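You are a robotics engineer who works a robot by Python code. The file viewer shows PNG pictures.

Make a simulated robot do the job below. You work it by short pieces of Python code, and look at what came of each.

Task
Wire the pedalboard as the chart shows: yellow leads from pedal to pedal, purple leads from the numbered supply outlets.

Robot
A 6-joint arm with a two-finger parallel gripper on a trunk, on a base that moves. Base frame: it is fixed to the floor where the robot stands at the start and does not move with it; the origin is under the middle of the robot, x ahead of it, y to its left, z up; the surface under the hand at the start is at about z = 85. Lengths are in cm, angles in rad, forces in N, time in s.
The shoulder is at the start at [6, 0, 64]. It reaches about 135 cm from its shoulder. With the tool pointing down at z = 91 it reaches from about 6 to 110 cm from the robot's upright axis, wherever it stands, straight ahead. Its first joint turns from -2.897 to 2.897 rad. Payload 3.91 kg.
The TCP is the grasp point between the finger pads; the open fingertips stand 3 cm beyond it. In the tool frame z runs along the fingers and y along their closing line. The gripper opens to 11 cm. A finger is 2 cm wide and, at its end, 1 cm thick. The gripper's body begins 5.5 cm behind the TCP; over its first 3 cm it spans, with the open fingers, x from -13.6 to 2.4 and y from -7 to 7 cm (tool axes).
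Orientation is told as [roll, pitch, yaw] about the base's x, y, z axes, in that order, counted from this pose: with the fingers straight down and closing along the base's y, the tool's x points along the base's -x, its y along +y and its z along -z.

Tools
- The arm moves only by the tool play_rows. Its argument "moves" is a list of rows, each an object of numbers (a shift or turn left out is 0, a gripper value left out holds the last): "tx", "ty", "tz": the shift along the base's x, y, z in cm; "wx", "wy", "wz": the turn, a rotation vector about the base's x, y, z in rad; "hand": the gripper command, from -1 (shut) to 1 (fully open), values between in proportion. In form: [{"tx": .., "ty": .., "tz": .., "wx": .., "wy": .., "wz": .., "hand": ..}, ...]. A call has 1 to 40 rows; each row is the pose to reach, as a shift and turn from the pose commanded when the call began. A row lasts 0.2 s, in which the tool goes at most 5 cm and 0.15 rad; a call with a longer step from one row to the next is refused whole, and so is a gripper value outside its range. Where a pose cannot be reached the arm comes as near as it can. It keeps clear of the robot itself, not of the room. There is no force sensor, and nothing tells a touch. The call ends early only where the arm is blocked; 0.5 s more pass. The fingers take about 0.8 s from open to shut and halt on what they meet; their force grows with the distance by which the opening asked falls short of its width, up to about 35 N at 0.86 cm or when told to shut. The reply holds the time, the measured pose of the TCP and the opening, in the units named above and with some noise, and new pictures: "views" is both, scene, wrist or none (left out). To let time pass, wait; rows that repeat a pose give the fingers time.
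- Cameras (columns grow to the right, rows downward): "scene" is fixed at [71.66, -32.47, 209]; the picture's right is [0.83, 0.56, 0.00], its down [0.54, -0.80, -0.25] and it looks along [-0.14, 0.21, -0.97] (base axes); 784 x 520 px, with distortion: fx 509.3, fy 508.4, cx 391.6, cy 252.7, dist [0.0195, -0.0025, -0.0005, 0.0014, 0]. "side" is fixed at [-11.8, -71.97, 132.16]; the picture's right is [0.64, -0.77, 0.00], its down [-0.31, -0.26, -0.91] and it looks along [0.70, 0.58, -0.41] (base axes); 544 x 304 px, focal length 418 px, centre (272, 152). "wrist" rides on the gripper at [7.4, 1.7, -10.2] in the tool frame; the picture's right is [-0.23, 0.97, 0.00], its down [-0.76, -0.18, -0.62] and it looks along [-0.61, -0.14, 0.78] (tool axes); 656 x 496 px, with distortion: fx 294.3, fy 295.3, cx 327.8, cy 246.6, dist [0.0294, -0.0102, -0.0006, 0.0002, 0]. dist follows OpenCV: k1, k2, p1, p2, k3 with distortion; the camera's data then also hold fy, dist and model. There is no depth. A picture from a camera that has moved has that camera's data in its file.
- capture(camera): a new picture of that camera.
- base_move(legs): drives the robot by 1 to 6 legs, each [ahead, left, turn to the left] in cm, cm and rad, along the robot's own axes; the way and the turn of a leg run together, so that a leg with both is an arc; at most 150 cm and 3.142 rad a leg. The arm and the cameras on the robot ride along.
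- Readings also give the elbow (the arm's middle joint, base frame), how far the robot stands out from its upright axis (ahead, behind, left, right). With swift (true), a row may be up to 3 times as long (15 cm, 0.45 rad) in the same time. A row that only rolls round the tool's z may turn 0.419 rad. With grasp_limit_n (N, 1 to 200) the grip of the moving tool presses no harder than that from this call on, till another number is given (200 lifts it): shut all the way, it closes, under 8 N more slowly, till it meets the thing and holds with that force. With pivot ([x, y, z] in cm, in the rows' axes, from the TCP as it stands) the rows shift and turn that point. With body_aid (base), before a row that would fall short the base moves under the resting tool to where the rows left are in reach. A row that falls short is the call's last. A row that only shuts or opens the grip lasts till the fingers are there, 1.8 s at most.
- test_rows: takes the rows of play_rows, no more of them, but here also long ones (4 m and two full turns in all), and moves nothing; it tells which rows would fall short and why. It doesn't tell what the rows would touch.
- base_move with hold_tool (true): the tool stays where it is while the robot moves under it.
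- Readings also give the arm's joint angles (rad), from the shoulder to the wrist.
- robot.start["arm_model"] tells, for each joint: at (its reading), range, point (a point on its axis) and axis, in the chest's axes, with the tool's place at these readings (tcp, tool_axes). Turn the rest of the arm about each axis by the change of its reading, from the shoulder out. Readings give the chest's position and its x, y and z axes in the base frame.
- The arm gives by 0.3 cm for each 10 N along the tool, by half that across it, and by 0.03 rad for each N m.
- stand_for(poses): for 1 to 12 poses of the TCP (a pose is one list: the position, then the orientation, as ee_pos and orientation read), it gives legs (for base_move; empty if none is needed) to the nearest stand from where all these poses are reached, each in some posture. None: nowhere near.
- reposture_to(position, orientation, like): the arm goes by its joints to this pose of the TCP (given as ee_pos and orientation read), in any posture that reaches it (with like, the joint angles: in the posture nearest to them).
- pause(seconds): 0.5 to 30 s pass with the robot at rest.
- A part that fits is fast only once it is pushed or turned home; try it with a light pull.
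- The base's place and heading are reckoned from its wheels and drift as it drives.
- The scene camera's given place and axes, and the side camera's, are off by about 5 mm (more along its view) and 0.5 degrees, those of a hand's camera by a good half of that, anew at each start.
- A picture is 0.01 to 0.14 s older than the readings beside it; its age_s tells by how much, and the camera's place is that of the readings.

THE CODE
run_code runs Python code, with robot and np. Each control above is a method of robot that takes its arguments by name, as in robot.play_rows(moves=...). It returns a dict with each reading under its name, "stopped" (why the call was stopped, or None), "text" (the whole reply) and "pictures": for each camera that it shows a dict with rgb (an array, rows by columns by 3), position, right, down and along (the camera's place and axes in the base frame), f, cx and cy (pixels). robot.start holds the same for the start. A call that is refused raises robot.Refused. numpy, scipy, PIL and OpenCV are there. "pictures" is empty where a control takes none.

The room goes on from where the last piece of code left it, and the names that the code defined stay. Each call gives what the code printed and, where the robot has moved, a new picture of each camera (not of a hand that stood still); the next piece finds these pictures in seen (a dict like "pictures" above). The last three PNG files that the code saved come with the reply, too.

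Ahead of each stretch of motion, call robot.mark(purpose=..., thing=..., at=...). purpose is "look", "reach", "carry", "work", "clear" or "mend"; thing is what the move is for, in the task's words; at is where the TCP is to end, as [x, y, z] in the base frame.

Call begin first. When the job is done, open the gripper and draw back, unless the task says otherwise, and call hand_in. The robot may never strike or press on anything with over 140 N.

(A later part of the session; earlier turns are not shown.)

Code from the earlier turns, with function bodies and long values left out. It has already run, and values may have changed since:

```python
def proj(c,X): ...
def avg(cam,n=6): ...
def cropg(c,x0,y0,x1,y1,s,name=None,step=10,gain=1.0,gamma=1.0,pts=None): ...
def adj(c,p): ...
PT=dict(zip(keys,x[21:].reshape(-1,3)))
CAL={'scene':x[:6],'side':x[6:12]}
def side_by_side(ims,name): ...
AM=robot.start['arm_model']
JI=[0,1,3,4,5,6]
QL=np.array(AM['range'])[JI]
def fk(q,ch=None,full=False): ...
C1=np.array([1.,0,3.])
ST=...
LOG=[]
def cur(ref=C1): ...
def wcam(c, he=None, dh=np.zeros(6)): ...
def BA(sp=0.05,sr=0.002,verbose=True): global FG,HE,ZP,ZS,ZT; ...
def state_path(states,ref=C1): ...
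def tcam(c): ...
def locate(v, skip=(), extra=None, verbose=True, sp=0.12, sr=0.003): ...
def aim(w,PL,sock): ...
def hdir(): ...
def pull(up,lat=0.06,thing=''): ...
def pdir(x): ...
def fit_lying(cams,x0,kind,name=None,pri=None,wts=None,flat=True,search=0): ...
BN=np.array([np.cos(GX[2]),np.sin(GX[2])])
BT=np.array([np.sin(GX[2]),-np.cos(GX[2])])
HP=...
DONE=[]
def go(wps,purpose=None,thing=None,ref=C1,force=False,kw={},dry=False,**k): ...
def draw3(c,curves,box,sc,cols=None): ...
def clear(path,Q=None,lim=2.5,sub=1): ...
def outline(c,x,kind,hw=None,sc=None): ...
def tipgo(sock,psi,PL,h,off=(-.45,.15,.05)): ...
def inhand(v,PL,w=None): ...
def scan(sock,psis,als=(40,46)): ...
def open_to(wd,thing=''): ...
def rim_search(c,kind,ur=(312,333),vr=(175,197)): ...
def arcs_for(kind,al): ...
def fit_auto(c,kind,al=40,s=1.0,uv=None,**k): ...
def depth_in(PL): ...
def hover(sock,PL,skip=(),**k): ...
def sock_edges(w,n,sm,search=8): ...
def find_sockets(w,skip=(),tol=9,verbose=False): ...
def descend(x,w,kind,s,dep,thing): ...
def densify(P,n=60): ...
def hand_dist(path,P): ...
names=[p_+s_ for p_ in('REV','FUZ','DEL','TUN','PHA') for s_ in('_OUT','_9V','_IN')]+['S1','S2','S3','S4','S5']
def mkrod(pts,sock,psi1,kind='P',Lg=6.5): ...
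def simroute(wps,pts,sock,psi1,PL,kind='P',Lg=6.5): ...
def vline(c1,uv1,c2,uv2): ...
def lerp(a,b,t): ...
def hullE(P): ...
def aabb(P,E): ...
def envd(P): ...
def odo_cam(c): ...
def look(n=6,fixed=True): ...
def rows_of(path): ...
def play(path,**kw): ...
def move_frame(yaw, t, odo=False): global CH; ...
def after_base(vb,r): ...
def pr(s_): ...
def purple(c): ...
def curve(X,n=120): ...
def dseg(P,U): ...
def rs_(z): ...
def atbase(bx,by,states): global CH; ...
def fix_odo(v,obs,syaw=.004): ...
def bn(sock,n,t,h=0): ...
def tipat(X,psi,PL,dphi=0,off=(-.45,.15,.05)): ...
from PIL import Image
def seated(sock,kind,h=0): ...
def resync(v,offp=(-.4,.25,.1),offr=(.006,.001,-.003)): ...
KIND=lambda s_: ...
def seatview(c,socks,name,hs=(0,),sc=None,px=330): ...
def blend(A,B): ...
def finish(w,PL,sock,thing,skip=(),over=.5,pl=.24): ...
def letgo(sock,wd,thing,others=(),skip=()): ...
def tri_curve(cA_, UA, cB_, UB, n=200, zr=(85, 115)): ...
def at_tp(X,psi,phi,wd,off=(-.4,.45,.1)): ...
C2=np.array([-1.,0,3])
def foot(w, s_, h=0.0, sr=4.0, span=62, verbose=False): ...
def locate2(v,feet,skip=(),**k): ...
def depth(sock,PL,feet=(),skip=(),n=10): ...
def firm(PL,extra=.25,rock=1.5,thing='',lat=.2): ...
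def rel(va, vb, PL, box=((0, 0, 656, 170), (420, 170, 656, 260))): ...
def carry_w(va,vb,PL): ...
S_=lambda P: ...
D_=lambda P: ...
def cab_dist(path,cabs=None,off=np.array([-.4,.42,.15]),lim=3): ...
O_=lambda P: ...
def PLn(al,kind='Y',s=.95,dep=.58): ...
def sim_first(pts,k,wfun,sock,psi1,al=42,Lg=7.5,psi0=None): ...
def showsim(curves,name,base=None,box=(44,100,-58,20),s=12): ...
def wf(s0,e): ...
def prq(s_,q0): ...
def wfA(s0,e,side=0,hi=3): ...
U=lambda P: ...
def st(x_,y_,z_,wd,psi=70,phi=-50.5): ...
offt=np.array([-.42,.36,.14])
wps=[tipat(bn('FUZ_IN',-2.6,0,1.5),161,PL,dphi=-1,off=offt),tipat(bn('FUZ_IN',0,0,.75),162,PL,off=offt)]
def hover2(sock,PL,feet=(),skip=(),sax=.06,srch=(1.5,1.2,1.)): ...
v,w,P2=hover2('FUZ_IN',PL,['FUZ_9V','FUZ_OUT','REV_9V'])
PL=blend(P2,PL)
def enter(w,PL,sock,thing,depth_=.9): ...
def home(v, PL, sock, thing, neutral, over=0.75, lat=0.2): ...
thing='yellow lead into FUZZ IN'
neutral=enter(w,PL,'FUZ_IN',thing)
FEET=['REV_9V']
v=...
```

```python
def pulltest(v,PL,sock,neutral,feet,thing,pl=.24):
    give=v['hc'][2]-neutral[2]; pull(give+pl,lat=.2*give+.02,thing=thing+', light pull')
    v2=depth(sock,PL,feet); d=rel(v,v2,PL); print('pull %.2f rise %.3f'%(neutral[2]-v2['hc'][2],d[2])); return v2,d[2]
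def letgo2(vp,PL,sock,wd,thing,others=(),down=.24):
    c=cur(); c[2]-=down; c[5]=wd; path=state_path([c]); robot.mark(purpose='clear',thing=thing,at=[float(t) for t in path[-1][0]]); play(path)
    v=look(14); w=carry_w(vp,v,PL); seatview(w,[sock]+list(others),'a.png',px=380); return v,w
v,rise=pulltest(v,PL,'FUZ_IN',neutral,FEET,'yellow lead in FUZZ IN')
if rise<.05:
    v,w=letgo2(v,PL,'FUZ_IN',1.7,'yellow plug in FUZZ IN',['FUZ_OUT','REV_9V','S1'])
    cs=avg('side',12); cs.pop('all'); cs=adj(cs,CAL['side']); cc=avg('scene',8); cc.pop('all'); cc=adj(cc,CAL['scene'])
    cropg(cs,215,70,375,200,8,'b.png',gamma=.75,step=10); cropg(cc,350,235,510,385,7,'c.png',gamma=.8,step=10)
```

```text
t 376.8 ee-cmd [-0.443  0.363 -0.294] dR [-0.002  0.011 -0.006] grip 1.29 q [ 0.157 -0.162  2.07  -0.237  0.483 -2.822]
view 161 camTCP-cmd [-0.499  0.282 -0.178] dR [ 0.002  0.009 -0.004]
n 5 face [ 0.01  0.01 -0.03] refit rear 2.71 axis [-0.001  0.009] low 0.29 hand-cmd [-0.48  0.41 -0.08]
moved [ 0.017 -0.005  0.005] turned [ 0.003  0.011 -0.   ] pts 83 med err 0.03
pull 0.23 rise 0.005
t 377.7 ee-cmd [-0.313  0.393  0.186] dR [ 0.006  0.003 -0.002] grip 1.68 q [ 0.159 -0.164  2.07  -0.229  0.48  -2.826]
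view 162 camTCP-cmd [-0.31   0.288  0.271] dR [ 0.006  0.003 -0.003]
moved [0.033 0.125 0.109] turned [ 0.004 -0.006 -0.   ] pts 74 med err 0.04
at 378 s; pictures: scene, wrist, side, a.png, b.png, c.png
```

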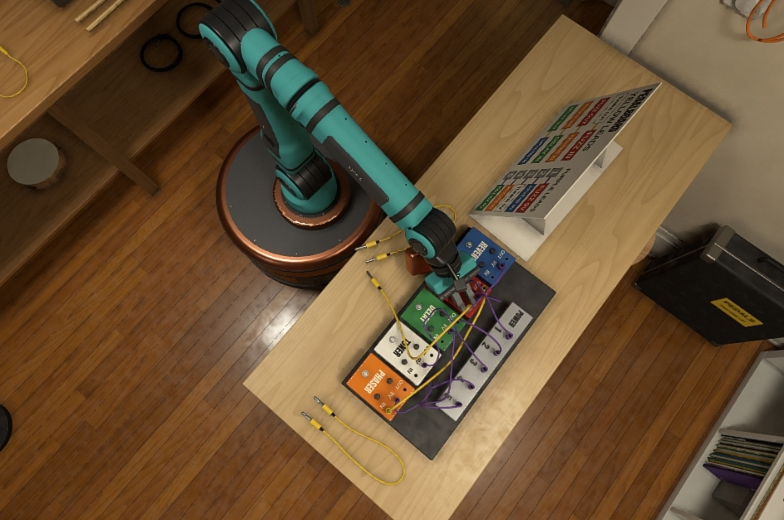

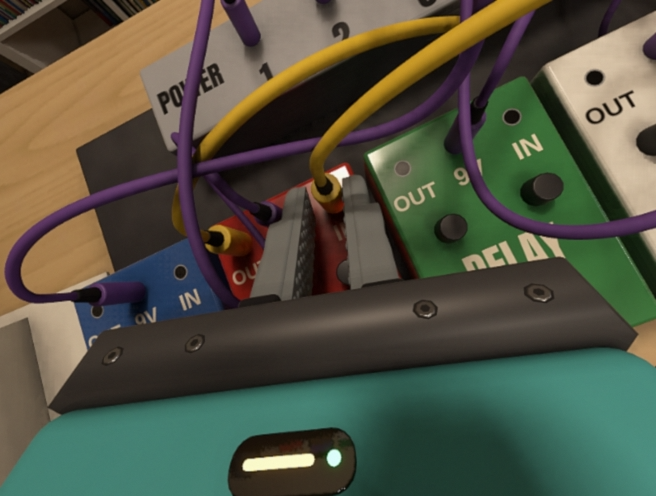

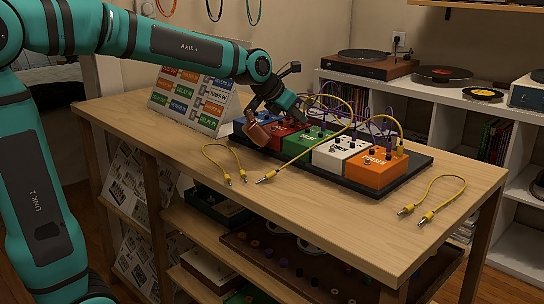

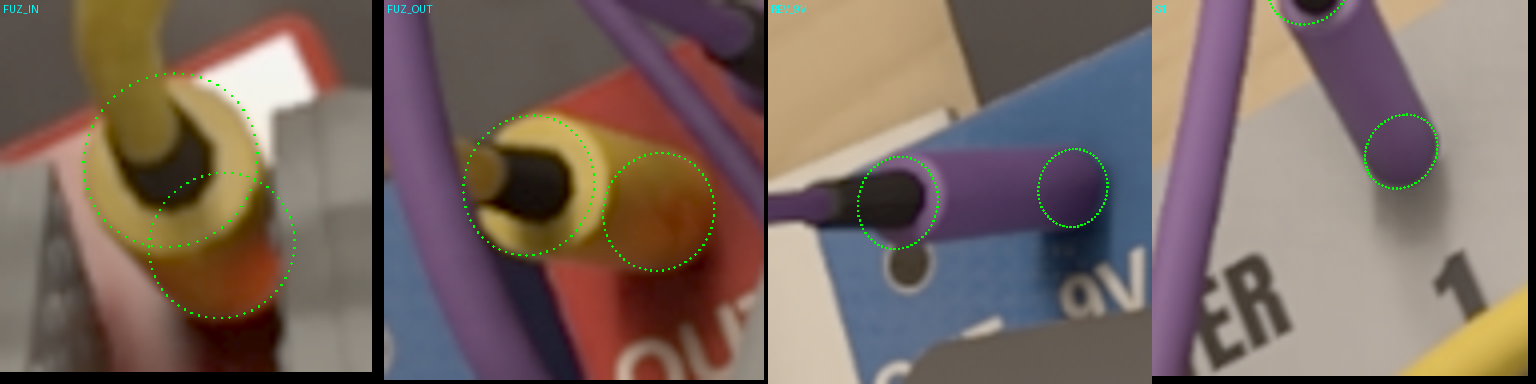

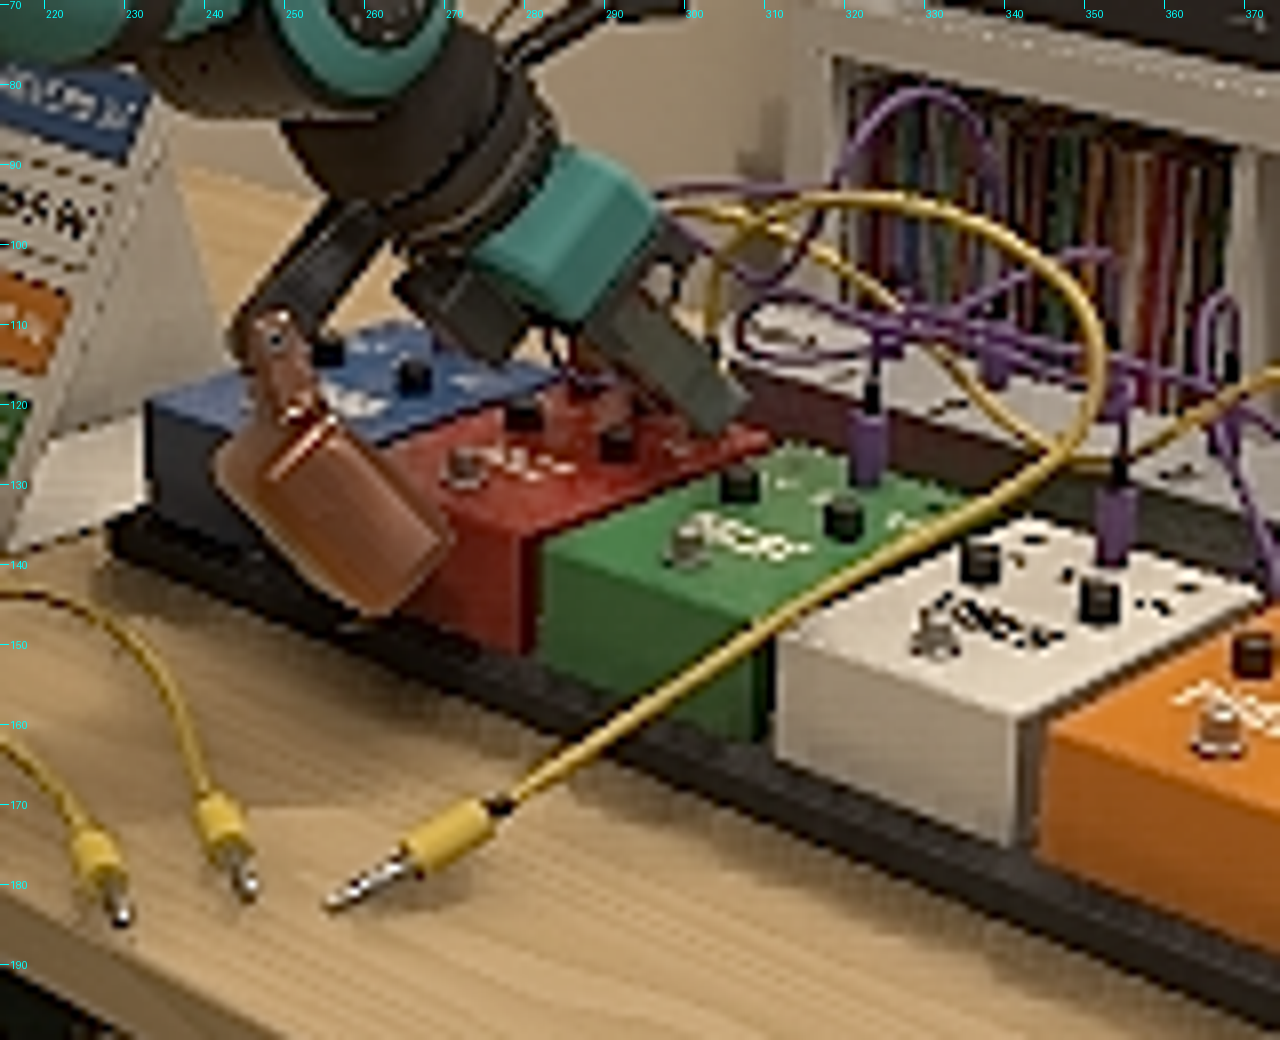

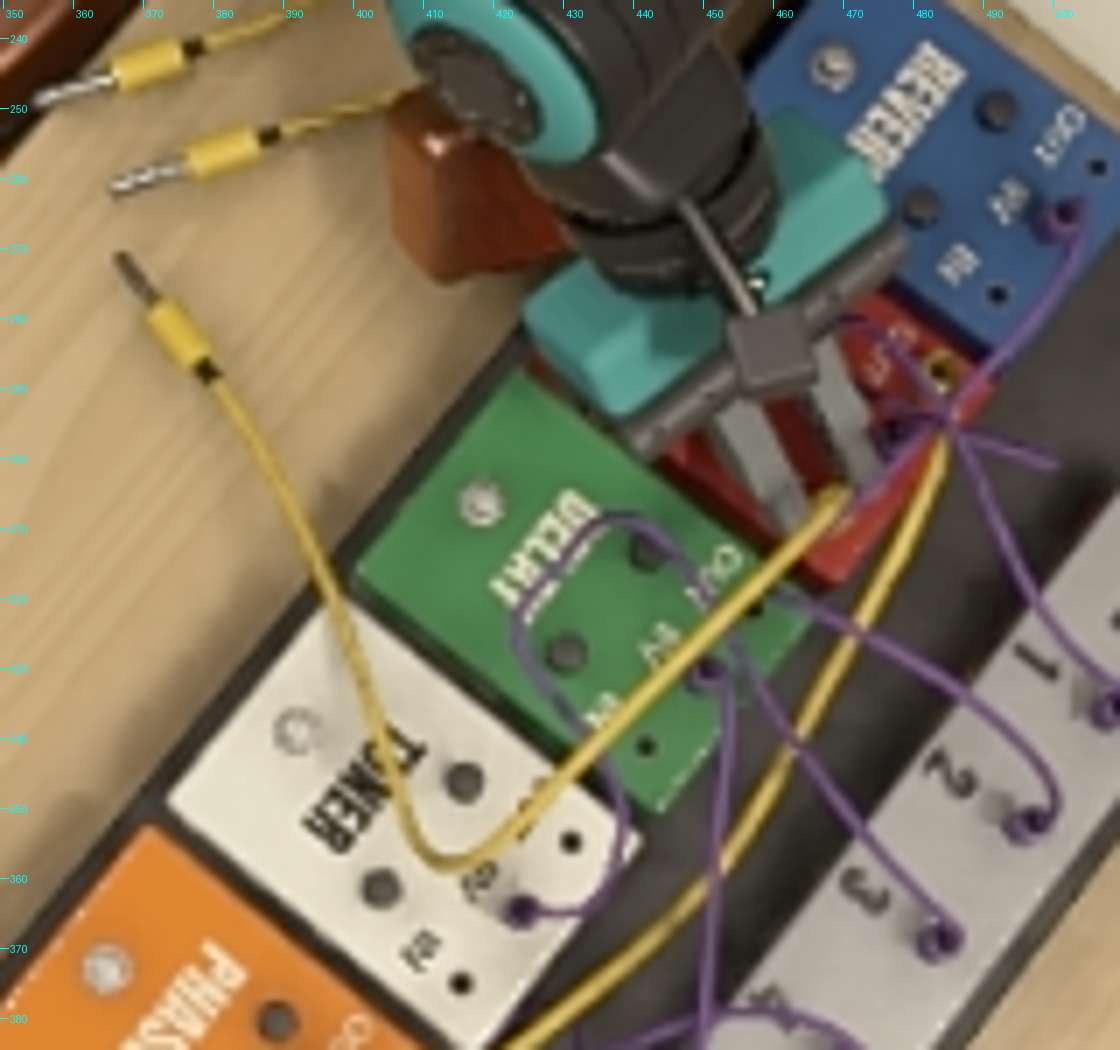

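```python
import inspect, time
if 'FUZ_IN' not in DONE: DONE.append('FUZ_IN')
print(DONE)
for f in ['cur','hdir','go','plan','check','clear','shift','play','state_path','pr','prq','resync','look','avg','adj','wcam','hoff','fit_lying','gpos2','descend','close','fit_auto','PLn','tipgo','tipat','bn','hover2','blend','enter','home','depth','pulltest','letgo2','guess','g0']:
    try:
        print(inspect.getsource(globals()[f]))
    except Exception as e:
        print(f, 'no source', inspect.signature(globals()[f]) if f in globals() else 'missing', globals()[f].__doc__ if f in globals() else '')
```

```text
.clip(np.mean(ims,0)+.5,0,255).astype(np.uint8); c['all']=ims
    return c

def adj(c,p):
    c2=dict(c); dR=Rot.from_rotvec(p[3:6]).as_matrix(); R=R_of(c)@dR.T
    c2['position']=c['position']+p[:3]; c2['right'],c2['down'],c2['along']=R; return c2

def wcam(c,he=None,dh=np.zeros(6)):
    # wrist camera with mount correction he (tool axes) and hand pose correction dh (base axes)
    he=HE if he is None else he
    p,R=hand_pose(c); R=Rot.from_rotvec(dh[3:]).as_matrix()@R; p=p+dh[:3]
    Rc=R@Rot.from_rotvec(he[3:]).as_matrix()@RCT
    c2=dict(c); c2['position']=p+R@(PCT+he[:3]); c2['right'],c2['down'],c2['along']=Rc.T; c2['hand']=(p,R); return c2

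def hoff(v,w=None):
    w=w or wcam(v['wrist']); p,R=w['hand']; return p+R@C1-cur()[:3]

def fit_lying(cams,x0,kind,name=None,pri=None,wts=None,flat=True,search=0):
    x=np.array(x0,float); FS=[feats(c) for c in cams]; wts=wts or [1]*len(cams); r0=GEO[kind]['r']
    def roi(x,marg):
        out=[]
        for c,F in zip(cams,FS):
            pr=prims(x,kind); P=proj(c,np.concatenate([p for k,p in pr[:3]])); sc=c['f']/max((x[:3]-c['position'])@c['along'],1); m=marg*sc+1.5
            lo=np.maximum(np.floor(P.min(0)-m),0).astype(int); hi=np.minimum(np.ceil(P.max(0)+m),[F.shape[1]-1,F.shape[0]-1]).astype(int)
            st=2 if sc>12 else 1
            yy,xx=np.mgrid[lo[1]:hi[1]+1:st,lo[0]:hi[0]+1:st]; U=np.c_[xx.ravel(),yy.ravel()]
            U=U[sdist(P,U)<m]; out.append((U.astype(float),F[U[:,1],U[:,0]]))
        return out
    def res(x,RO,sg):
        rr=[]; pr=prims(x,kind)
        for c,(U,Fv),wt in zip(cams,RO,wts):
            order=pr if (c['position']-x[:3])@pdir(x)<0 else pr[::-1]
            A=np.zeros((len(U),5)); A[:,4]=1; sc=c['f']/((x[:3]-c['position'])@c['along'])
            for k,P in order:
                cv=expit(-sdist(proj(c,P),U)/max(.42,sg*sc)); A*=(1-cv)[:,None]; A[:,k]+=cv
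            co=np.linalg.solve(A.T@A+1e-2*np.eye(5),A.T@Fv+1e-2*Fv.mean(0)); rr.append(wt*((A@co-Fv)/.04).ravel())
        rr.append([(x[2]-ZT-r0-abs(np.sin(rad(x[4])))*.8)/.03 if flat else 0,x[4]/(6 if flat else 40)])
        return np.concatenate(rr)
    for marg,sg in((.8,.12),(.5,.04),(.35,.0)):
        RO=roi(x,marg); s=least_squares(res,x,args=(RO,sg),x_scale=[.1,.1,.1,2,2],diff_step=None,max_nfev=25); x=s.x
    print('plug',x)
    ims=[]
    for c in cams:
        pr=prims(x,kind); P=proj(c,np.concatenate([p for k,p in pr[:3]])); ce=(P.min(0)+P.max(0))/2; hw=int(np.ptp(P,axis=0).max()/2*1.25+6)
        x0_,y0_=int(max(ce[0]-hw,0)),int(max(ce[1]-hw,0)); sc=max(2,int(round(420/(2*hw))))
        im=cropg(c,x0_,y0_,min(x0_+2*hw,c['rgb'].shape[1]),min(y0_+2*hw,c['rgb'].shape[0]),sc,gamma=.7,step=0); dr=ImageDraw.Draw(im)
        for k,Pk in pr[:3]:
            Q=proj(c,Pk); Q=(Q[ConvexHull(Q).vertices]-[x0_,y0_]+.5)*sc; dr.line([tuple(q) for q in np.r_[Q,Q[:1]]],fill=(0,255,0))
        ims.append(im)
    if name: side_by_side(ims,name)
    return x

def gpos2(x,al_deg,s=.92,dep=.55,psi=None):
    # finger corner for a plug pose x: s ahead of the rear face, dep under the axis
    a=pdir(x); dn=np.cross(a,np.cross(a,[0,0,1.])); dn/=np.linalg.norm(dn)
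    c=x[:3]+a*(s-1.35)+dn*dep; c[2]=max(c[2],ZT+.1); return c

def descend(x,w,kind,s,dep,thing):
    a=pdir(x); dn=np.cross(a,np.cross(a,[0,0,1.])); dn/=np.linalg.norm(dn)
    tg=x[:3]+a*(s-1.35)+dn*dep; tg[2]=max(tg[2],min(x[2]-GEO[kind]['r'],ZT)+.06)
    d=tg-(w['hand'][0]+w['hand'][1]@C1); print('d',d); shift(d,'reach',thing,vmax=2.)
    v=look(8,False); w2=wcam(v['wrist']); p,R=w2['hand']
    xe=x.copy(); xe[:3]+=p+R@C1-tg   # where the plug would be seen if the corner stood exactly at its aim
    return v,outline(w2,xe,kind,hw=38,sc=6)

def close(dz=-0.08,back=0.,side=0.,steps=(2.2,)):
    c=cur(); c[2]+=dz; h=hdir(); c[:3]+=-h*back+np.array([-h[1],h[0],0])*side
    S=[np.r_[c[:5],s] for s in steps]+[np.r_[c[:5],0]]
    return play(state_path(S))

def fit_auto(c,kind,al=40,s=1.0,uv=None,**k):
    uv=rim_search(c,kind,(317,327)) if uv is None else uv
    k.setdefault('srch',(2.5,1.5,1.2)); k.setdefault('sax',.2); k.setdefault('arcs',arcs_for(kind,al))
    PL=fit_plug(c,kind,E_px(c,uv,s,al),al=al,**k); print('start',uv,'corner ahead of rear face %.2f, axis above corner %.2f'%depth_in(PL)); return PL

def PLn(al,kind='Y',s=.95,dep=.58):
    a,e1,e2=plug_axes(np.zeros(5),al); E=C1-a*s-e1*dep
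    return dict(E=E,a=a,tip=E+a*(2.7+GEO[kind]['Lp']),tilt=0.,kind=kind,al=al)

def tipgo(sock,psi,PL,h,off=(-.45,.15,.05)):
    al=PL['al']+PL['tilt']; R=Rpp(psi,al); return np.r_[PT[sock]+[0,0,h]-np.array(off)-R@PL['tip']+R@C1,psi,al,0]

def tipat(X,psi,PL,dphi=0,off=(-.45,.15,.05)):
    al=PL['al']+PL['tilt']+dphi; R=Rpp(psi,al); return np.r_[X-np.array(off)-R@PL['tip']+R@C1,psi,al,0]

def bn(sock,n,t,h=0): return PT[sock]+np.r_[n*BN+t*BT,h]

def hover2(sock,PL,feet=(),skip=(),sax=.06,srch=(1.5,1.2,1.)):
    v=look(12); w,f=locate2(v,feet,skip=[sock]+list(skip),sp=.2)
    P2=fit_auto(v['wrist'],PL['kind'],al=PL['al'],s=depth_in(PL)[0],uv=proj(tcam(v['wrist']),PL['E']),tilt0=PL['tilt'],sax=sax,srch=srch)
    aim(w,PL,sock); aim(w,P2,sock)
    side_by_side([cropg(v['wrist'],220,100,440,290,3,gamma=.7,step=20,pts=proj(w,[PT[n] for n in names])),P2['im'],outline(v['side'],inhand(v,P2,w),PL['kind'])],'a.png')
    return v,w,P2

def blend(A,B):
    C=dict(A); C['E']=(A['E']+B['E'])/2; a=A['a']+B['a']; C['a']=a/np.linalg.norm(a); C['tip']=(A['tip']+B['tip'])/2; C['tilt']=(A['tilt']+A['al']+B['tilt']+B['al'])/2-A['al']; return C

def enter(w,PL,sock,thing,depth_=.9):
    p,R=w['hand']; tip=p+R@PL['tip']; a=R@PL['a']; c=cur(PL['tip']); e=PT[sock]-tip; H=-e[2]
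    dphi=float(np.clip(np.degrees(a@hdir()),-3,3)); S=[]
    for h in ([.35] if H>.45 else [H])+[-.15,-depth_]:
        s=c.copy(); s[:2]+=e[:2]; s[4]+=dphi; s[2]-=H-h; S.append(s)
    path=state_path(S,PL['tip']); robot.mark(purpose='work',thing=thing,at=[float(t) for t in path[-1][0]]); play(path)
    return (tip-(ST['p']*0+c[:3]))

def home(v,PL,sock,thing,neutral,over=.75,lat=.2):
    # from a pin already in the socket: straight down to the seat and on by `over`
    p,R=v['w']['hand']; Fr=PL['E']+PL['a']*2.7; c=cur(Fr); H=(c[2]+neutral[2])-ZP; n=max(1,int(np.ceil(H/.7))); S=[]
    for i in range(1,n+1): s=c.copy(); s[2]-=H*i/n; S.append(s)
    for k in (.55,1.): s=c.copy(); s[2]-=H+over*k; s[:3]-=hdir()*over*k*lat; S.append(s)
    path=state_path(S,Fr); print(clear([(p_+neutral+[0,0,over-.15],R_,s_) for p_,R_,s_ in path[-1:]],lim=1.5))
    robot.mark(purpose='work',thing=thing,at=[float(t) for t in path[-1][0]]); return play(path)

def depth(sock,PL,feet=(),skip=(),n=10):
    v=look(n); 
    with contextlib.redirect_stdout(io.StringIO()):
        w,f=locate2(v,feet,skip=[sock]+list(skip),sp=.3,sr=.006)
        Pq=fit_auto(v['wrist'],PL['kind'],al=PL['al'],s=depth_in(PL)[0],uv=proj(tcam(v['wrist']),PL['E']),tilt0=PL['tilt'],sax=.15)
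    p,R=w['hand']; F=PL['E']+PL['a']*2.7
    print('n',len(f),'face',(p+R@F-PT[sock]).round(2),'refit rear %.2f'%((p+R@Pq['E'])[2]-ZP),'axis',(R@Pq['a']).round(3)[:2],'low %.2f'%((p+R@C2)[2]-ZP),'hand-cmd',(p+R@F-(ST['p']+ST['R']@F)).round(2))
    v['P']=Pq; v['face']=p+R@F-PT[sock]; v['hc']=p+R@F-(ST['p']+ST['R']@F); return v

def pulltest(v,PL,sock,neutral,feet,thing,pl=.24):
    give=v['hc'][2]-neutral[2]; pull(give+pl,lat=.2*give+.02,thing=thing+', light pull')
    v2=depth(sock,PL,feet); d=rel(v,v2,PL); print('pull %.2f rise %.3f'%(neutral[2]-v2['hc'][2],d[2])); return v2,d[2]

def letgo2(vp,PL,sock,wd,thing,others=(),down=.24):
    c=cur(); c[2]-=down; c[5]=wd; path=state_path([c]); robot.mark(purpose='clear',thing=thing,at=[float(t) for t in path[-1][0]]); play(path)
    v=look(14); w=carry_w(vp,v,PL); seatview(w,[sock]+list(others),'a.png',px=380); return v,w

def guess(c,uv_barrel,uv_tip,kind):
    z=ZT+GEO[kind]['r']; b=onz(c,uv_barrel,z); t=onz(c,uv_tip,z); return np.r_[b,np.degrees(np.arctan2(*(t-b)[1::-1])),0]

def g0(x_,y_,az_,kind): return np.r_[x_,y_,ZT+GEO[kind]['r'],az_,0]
at 378 s; pictures: none, as the robot has not moved
```

```python
v=look(10,True)
print(v.keys())
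Image.fromarray(v['scene']['rgb']).resize((1568,1040),Image.LANCZOS).save('a.png')
Image.fromarray(v['side']['rgb']).resize((1632,912),Image.LANCZOS).save('b.png')
Image.fromarray(v['wrist']['rgb']).resize((1312,992),Image.LANCZOS).save('c.png')
print(cur(), C1, C2, BN, BT)
print(PT)
```

```text
view 163 camTCP-cmd [-0.31   0.288  0.271] dR [ 0.006  0.003 -0.003]
dict_keys(['wrist', 'cmd', 'r', 'scene0', 'scene', 'side0', 'side', 'hand'])
[ 78.137  -9.501  93.161 162.     44.4     1.7  ] [1. 0. 3.] [-1.  0.  3.] [ 0.997 -0.078] [-0.078 -0.997]
{'P1a_b': array([ 45.737, -48.683,  85.83 ]), 'P1b_b': array([ 49.777, -49.121,  85.847]), 'Y1a_b': array([ 53.852, -21.723,  85.965]), 'Y1b_b': array([ 58.111, -21.777,  85.979]), 'Y2a_b': array([49.436, -6.114, 85.975]), 'Y2b_b': array([53.473, -6.899, 85.959]), 'Y3a_b': array([ 62.963, -50.435,  85.985]), 'Y3b_b': array([ 63.278, -46.266,  85.992]), 'P1a_t': array([ 45.411, -50.801,  85.836]), 'P1b_t': array([ 49.532, -51.226,  85.885]), 'Y1a_t': array([ 53.845, -17.546,  85.857]), 'Y1b_t': array([ 58.457, -17.621,  86.316]), 'Y2a_t': array([ 48.792, -10.506,  86.393]), 'Y2b_t': array([ 52.793, -11.173,  85.839]), 'Y3a_t': array([ 58.546, -50.135,  85.792]), 'Y3b_t': array([ 58.888, -45.642,  86.37 ]), 'P1a_r': array([ 46.067, -46.397,  85.777]), 'P1b_r': array([ 50.046, -46.845,  85.818]), 'Y1a_r': array([ 53.827, -23.968,  85.911]), 'Y1b_r': array([ 57.978, -23.961,  85.821]), 'corner': array([ 43.136, -52.991,  85.154]), 'REV_OUT': array([78.349,  6.524, 91.639]), 'REV_9V': array([78.125,  3.642, 91.639]), 'REV_IN': array([77.9  ,  0.76 , 91.639]), 'FUZ_OUT': array([77.591, -3.201, 91.639]), 'FUZ_9V': array([77.366, -6.083, 91.639]), 'FUZ_IN': array([77.141, -8.965, 91.639]), 'DEL_OUT': array([ 76.832, -12.927,  91.639]), 'DEL_9V':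 array([ 76.608, -15.809,  91.639]), 'DEL_IN': array([ 76.383, -18.691,  91.639]), 'TUN_OUT': array([ 76.074, -22.652,  91.639]), 'TUN_9V': array([ 75.849, -25.534,  91.639]), 'TUN_IN': array([ 75.624, -28.416,  91.639]), 'PHA_OUT': array([ 75.316, -32.378,  91.639]), 'PHA_9V': array([ 75.091, -35.26 ,  91.639]), 'PHA_IN': array([ 74.866, -38.142,  91.639]), 'S1': array([88.207, -9.217, 91.639]), 'S2': array([ 87.835, -13.98 ,  91.639]), 'S3': array([ 87.464, -18.742,  91.639]), 'S4': array([ 87.092, -23.505,  91.639]), 'S5': array([ 86.721, -28.267,  91.639]), 'P1a_e': array([ 45.943, -47.356,  85.821]), 'P1a_f': array([ 45.531, -50.006,  85.824]), 'P1b_e': array([ 49.934, -47.792,  85.842]), 'P1b_f': array([ 49.628, -50.449,  85.847])}
at 378 s; pictures: a.png, b.png, c.png
```

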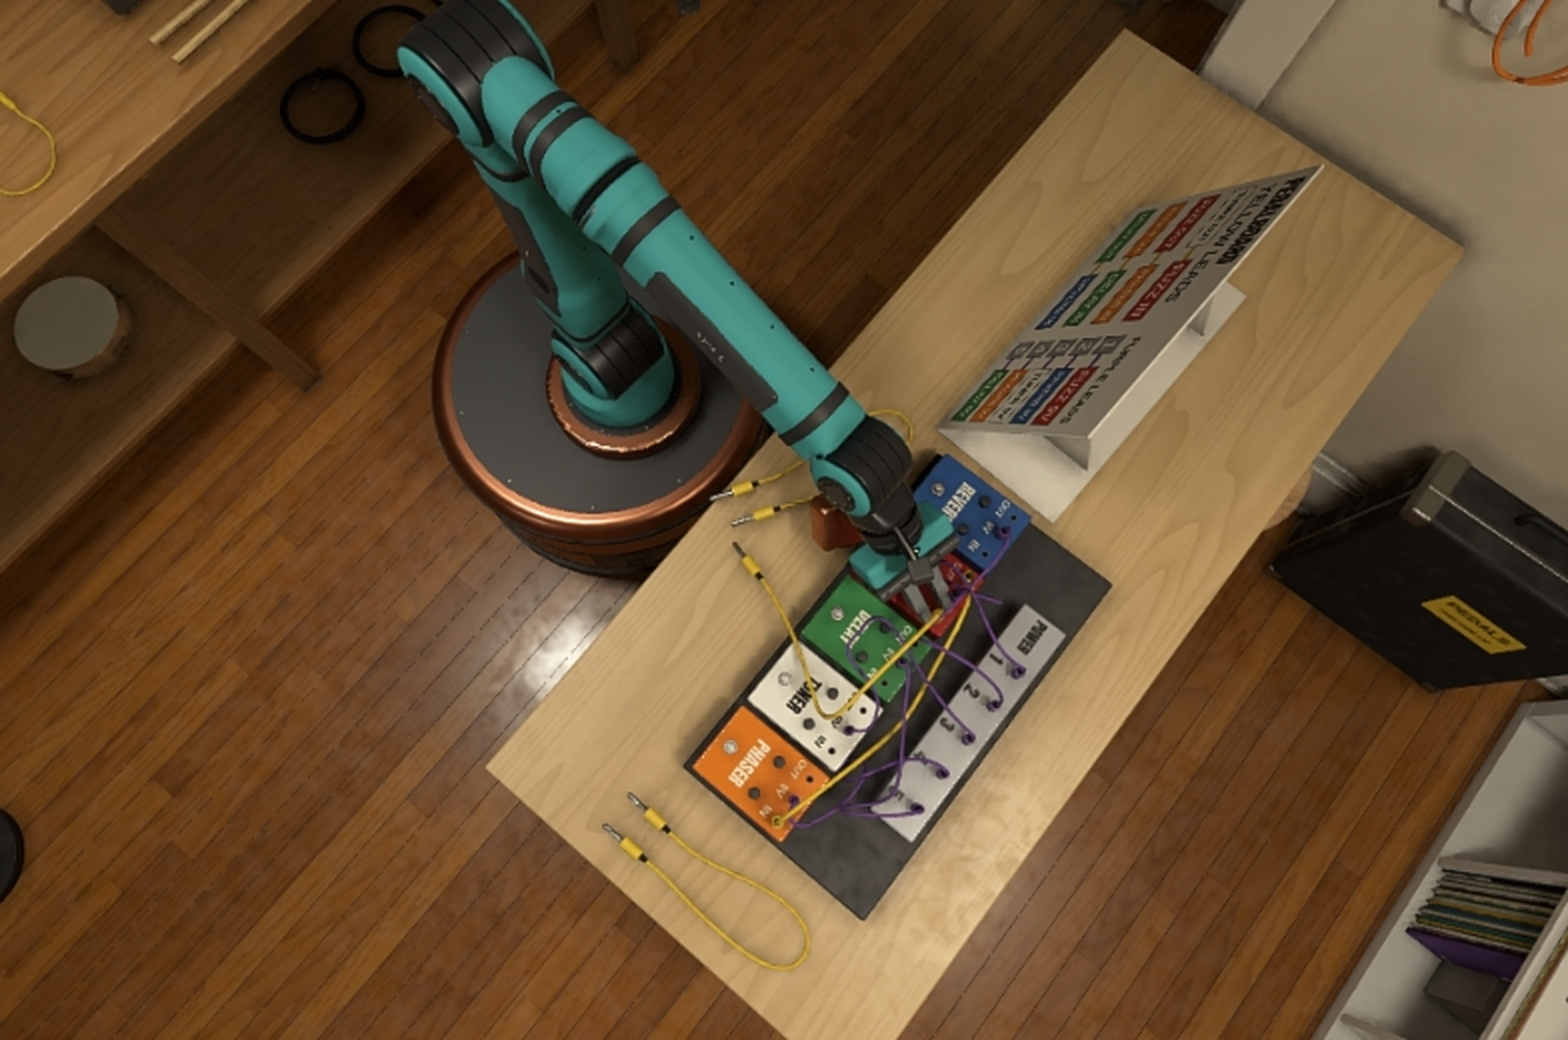

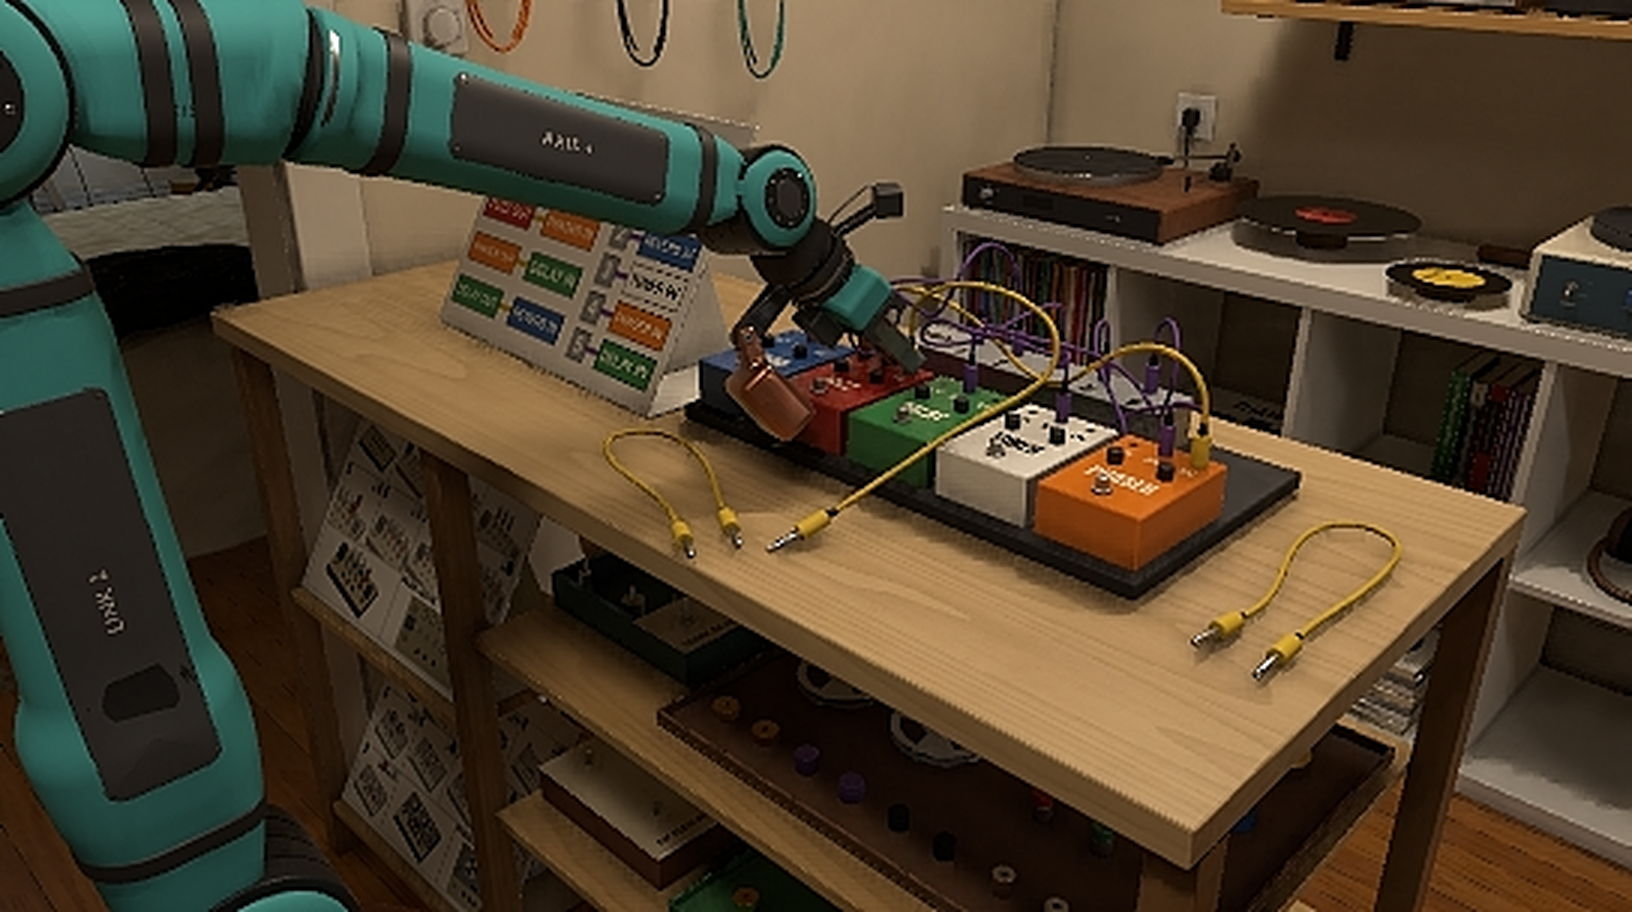

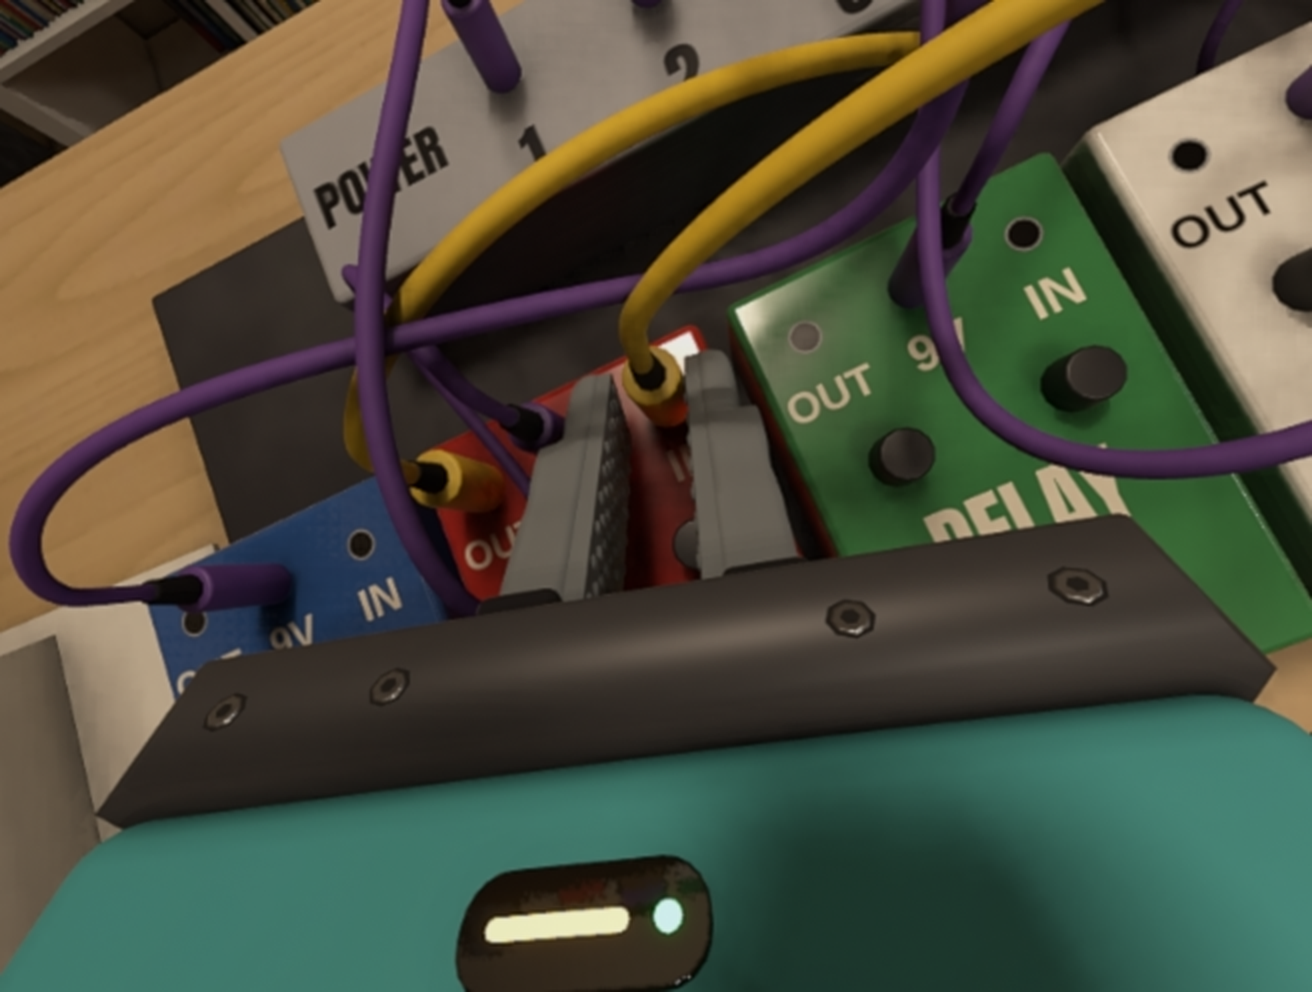

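```python
cs=adj(avg('side',16),CAL['side']); cc=adj(avg('scene',16),CAL['scene'])
xA=fit_lying([cc,cs],[54,-16,87,150,-25],'Y','a.png',flat=False)
print(pdir(xA), xA[:3]+pdir(xA)*(1.35+2.95))
```

```text
plug [ 55.388 -15.459  86.586 159.83  -19.127]
[-0.887  0.326 -0.328] [ 51.574 -14.058  85.177]
at 378 s; pictures: a.png
```

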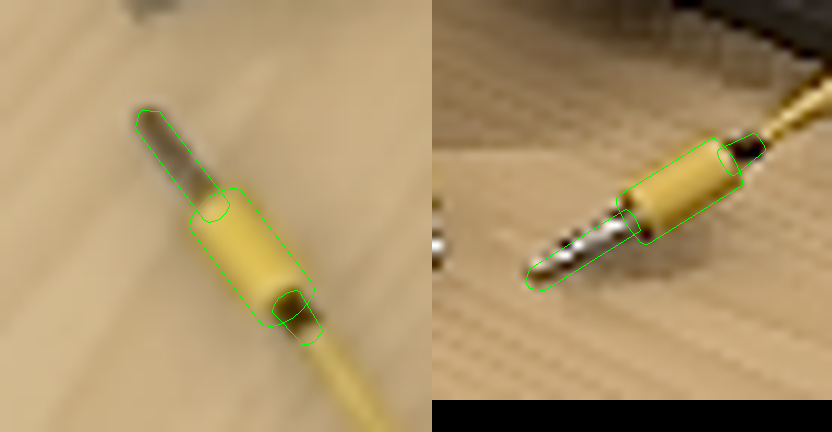

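```python
side_by_side([cropg(cc,360,255,510,400,6,gamma=.75,step=10)],'a.png')
side_by_side([cropg(cs,245,70,420,195,7,gamma=.75,step=10)],'b.png')
print([ (i,r['stopped']) for i,(p,R,r) in enumerate(LOG) if r['stopped']])
print(HP.keys(), {k:(P.min(0),P.max(0)) for k,P in HP.items()})
def cop_fore(q):
    p,R,J=fk(q,full=True)[:3]
    P=p+HP['copper']@R.T if 'copper' in HP else None
    A,B=np.array(J[3]),np.array(J[4]); d=B-A; t=np.clip((P-A)@d/(d@d),-1,1); return np.linalg.norm(P-A-t[:,None]*d,axis=1).min()
```

```text
[]
dict_keys(['body', 'copper', 'cam']) {'body': (array([ -4.8,  -7.3, -11. ]), array([ 2.4,  7.3, -5.5])), 'copper': (array([-13.6,  -3.5, -15. ]), array([-3. ,  4.5, -5.5])), 'cam': (array([  3.   ,   0.316, -15.   ]), array([10.164,  3.447, -9.451]))}
at 378 s; pictures: a.png, b.png
```

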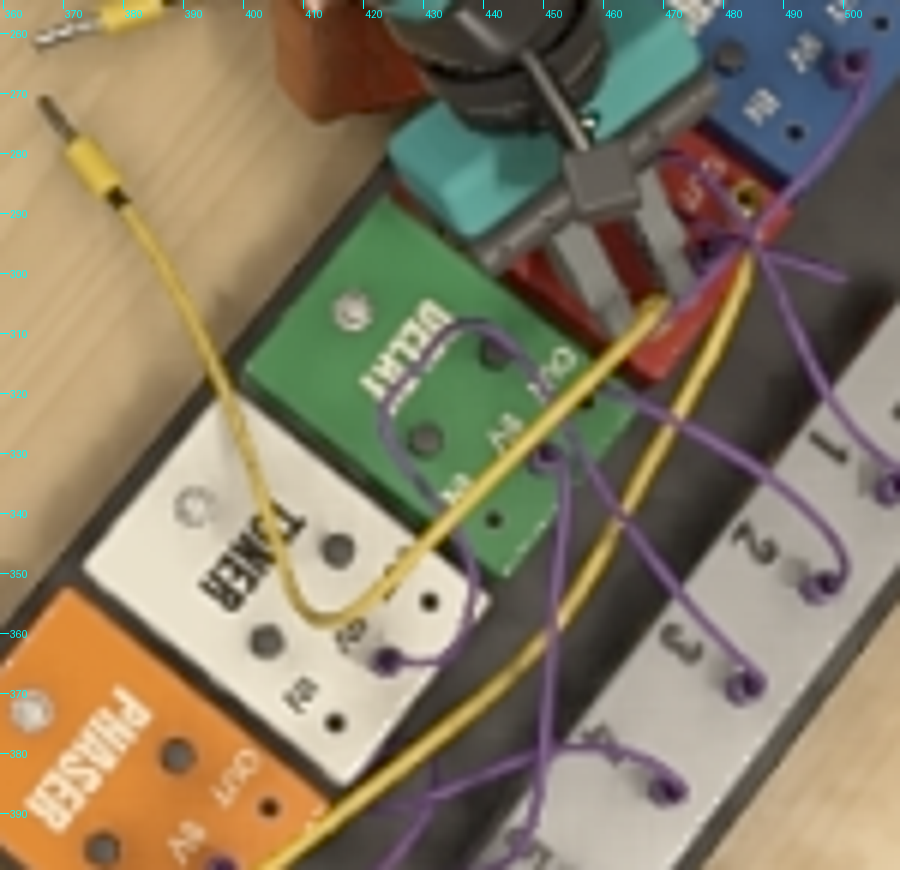

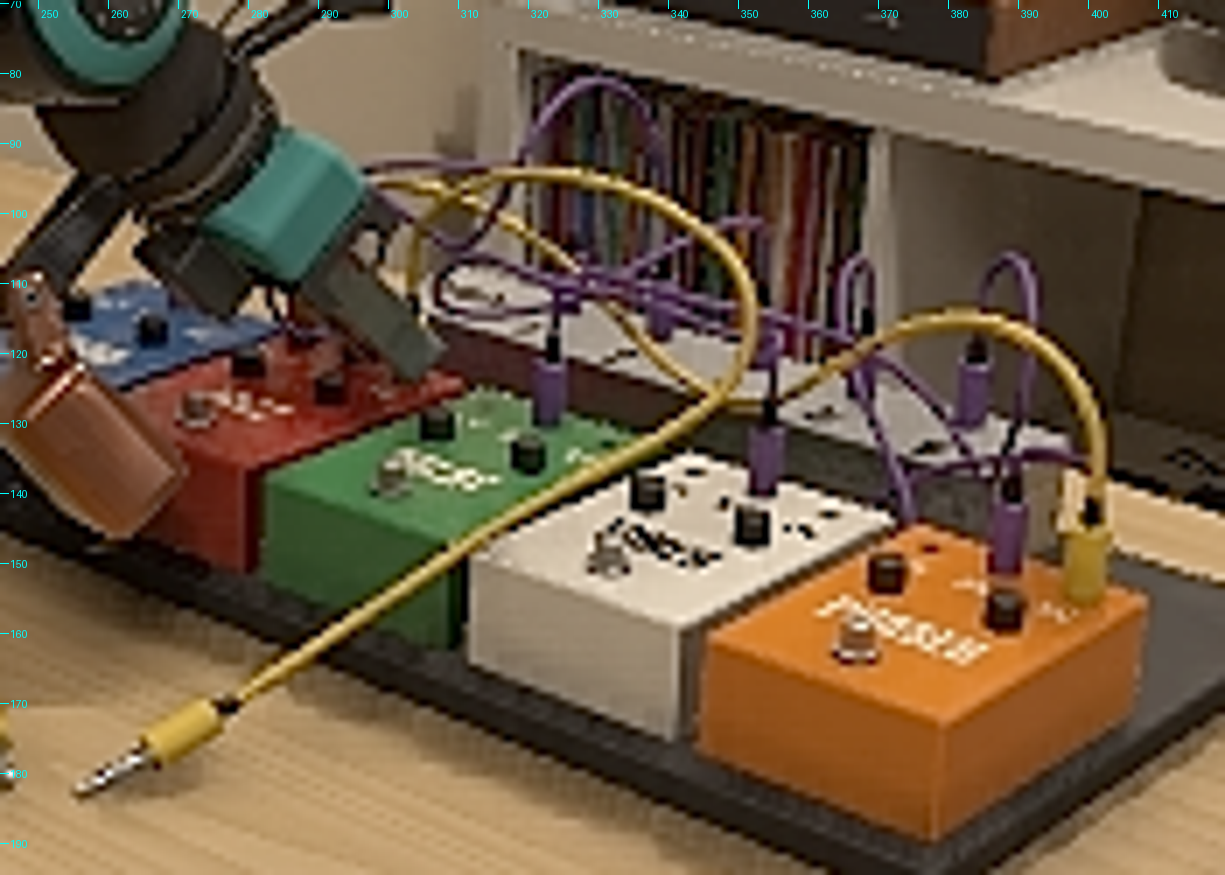

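```python
def px(box,sc,P): return np.array(P,float)/sc+np.array(box[:2])-.5
UA=px((360,255),6,[(120,200),(165,265),(210,360),(245,440),(270,530),(292,595),(322,621),(360,608),(410,560),(500,460),(580,380),(640,315),(658,303)])
UB=px((245,70),7,[(232,702),(330,630),(450,555),(560,490),(660,435),(720,395),(748,345),(745,285),(710,232),(650,192),(570,173),(490,180),(435,212),(413,255),(412,300)])
LA=tri_curve(cc,UA,cs,UB); print(LA[::2].round(1), np.linalg.norm(np.diff(LA,axis=0),axis=1).sum())
U5a=px((360,255),6,[(390,660),(440,662),(468,620),(470,560),(440,510),(395,455),(383,415),(410,370),(465,323),(505,340),(545,400),(590,470),(660,570),(745,685)])
U5b=px((245,70),7,[(772,410),(770,360),(745,325),(690,308),(620,300),(560,303),(480,314),(440,300),(445,275),(480,258),(530,268),(580,282),(640,265),(700,235),(745,218),(765,240),(765,300)])
L5n=tri_curve(cc,U5a,cs,U5b); print(L5n[::2].round(1))
side_by_side([draw3(v['side'],[LA,L5n],(245,70,420,195),4),draw3(wcam(v['wrist']),[LA[20:],L5n],(200,0,656,300),2)],'a.png')
print(AM if len(str(AM))<3000 else '', JI, QL)
```

```text
[[ 57.3 -16.1  87.5]
 [ 59.2 -16.9  88.4]
 [ 61.  -17.8  89.5]
 [ 62.7 -18.9  90.5]
 [ 64.4 -20.   91.5]
 [ 66.1 -21.1  92.5]
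 [ 67.6 -22.3  93.6]
 [ 69.1 -23.7  94.6]
 [ 70.6 -25.   95.8]
 [ 72.2 -25.9  97.1]
 [ 73.3 -25.7  99. ]
 [ 74.  -24.6 100.7]
 [ 74.4 -22.6 101.8]
 [ 74.7 -20.4 102.2]
 [ 75.  -18.2 102.2]
 [ 75.4 -16.  101.8]
 [ 75.8 -13.9 101.2]
 [ 76.1 -11.9 100.2]
 [ 76.5 -10.3  98.7]
 [ 76.8  -9.3  96.7]] 43.947685940681126
[[ 76.1 -25.4  95. ]
 [ 77.3 -24.5  96.1]
 [ 77.4 -23.1  97.2]
 [ 76.5 -21.6  97.6]
 [ 75.1 -20.5  98. ]
 [ 73.3 -20.1  98.4]
 [ 71.6 -19.4  98.6]
 [ 70.7 -17.9  98.3]
 [ 70.7 -16.2  97.8]
 [ 71.2 -14.4  97.9]
 [ 72.8 -13.9  98.4]
 [ 74.6 -14.5  98.4]
 [ 76.2 -15.1  97.8]
 [ 77.8 -15.7  97.1]
 [ 79.5 -16.4  97. ]
 [ 81.2 -17.1  97.3]
 [ 82.8 -17.8  97.8]
 [ 84.4 -18.5  98.3]
 [ 86.  -19.   97.7]
 [ 86.8 -19.   96. ]]
{'at': [0.71314, -0.06039, 0.0, 1.48126, 0.0007, 1.71967, -0.71297], 'range': [[-2.86234, 2.86234], [-1.46608, 2.05949], [0.0, 0.0], [0.03491, 2.56563], [-2.86234, 2.86234], [-2.00713, 2.00713], [-3.00197, 3.00197]], 'point': [[-0.11, 0.06, -14.93], [-0.15, 0.07, 0.07], [-1.0, 0.8, 17.81], [0.5, -0.54, 59.52], [13.06, -11.4, 66.75], [40.87, -35.47, 72.4], [40.89, -35.48, 65.4]], 'axis': [[0.0023, -0.0011, -1.0], [0.6542, 0.7563, 0.0006], [0.0, 0.0, 0.0], [0.6542, 0.7563, 0.0006], [0.7475, -0.6467, 0.1519], [0.6541, 0.7564, 0.0013], [0.0035, -0.0014, -1.0]], 'slides': [False, False, False, False, False, False, False], 'tcp': [40.94, -35.49, 51.9], 'tool_axes': [[-1.0, 0.0, -0.0035], [0.0, 1.0, -0.0014], [0.0035, -0.0014, -1.0]]} [0, 1, 3, 4, 5, 6] [[-2.862  2.862]
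 [-1.466  2.059]
 [ 0.035  2.566]
 [-2.862  2.862]
 [-2.007  2.007]
 [-3.002  3.002]]
at 378 s; pictures: a.png
```

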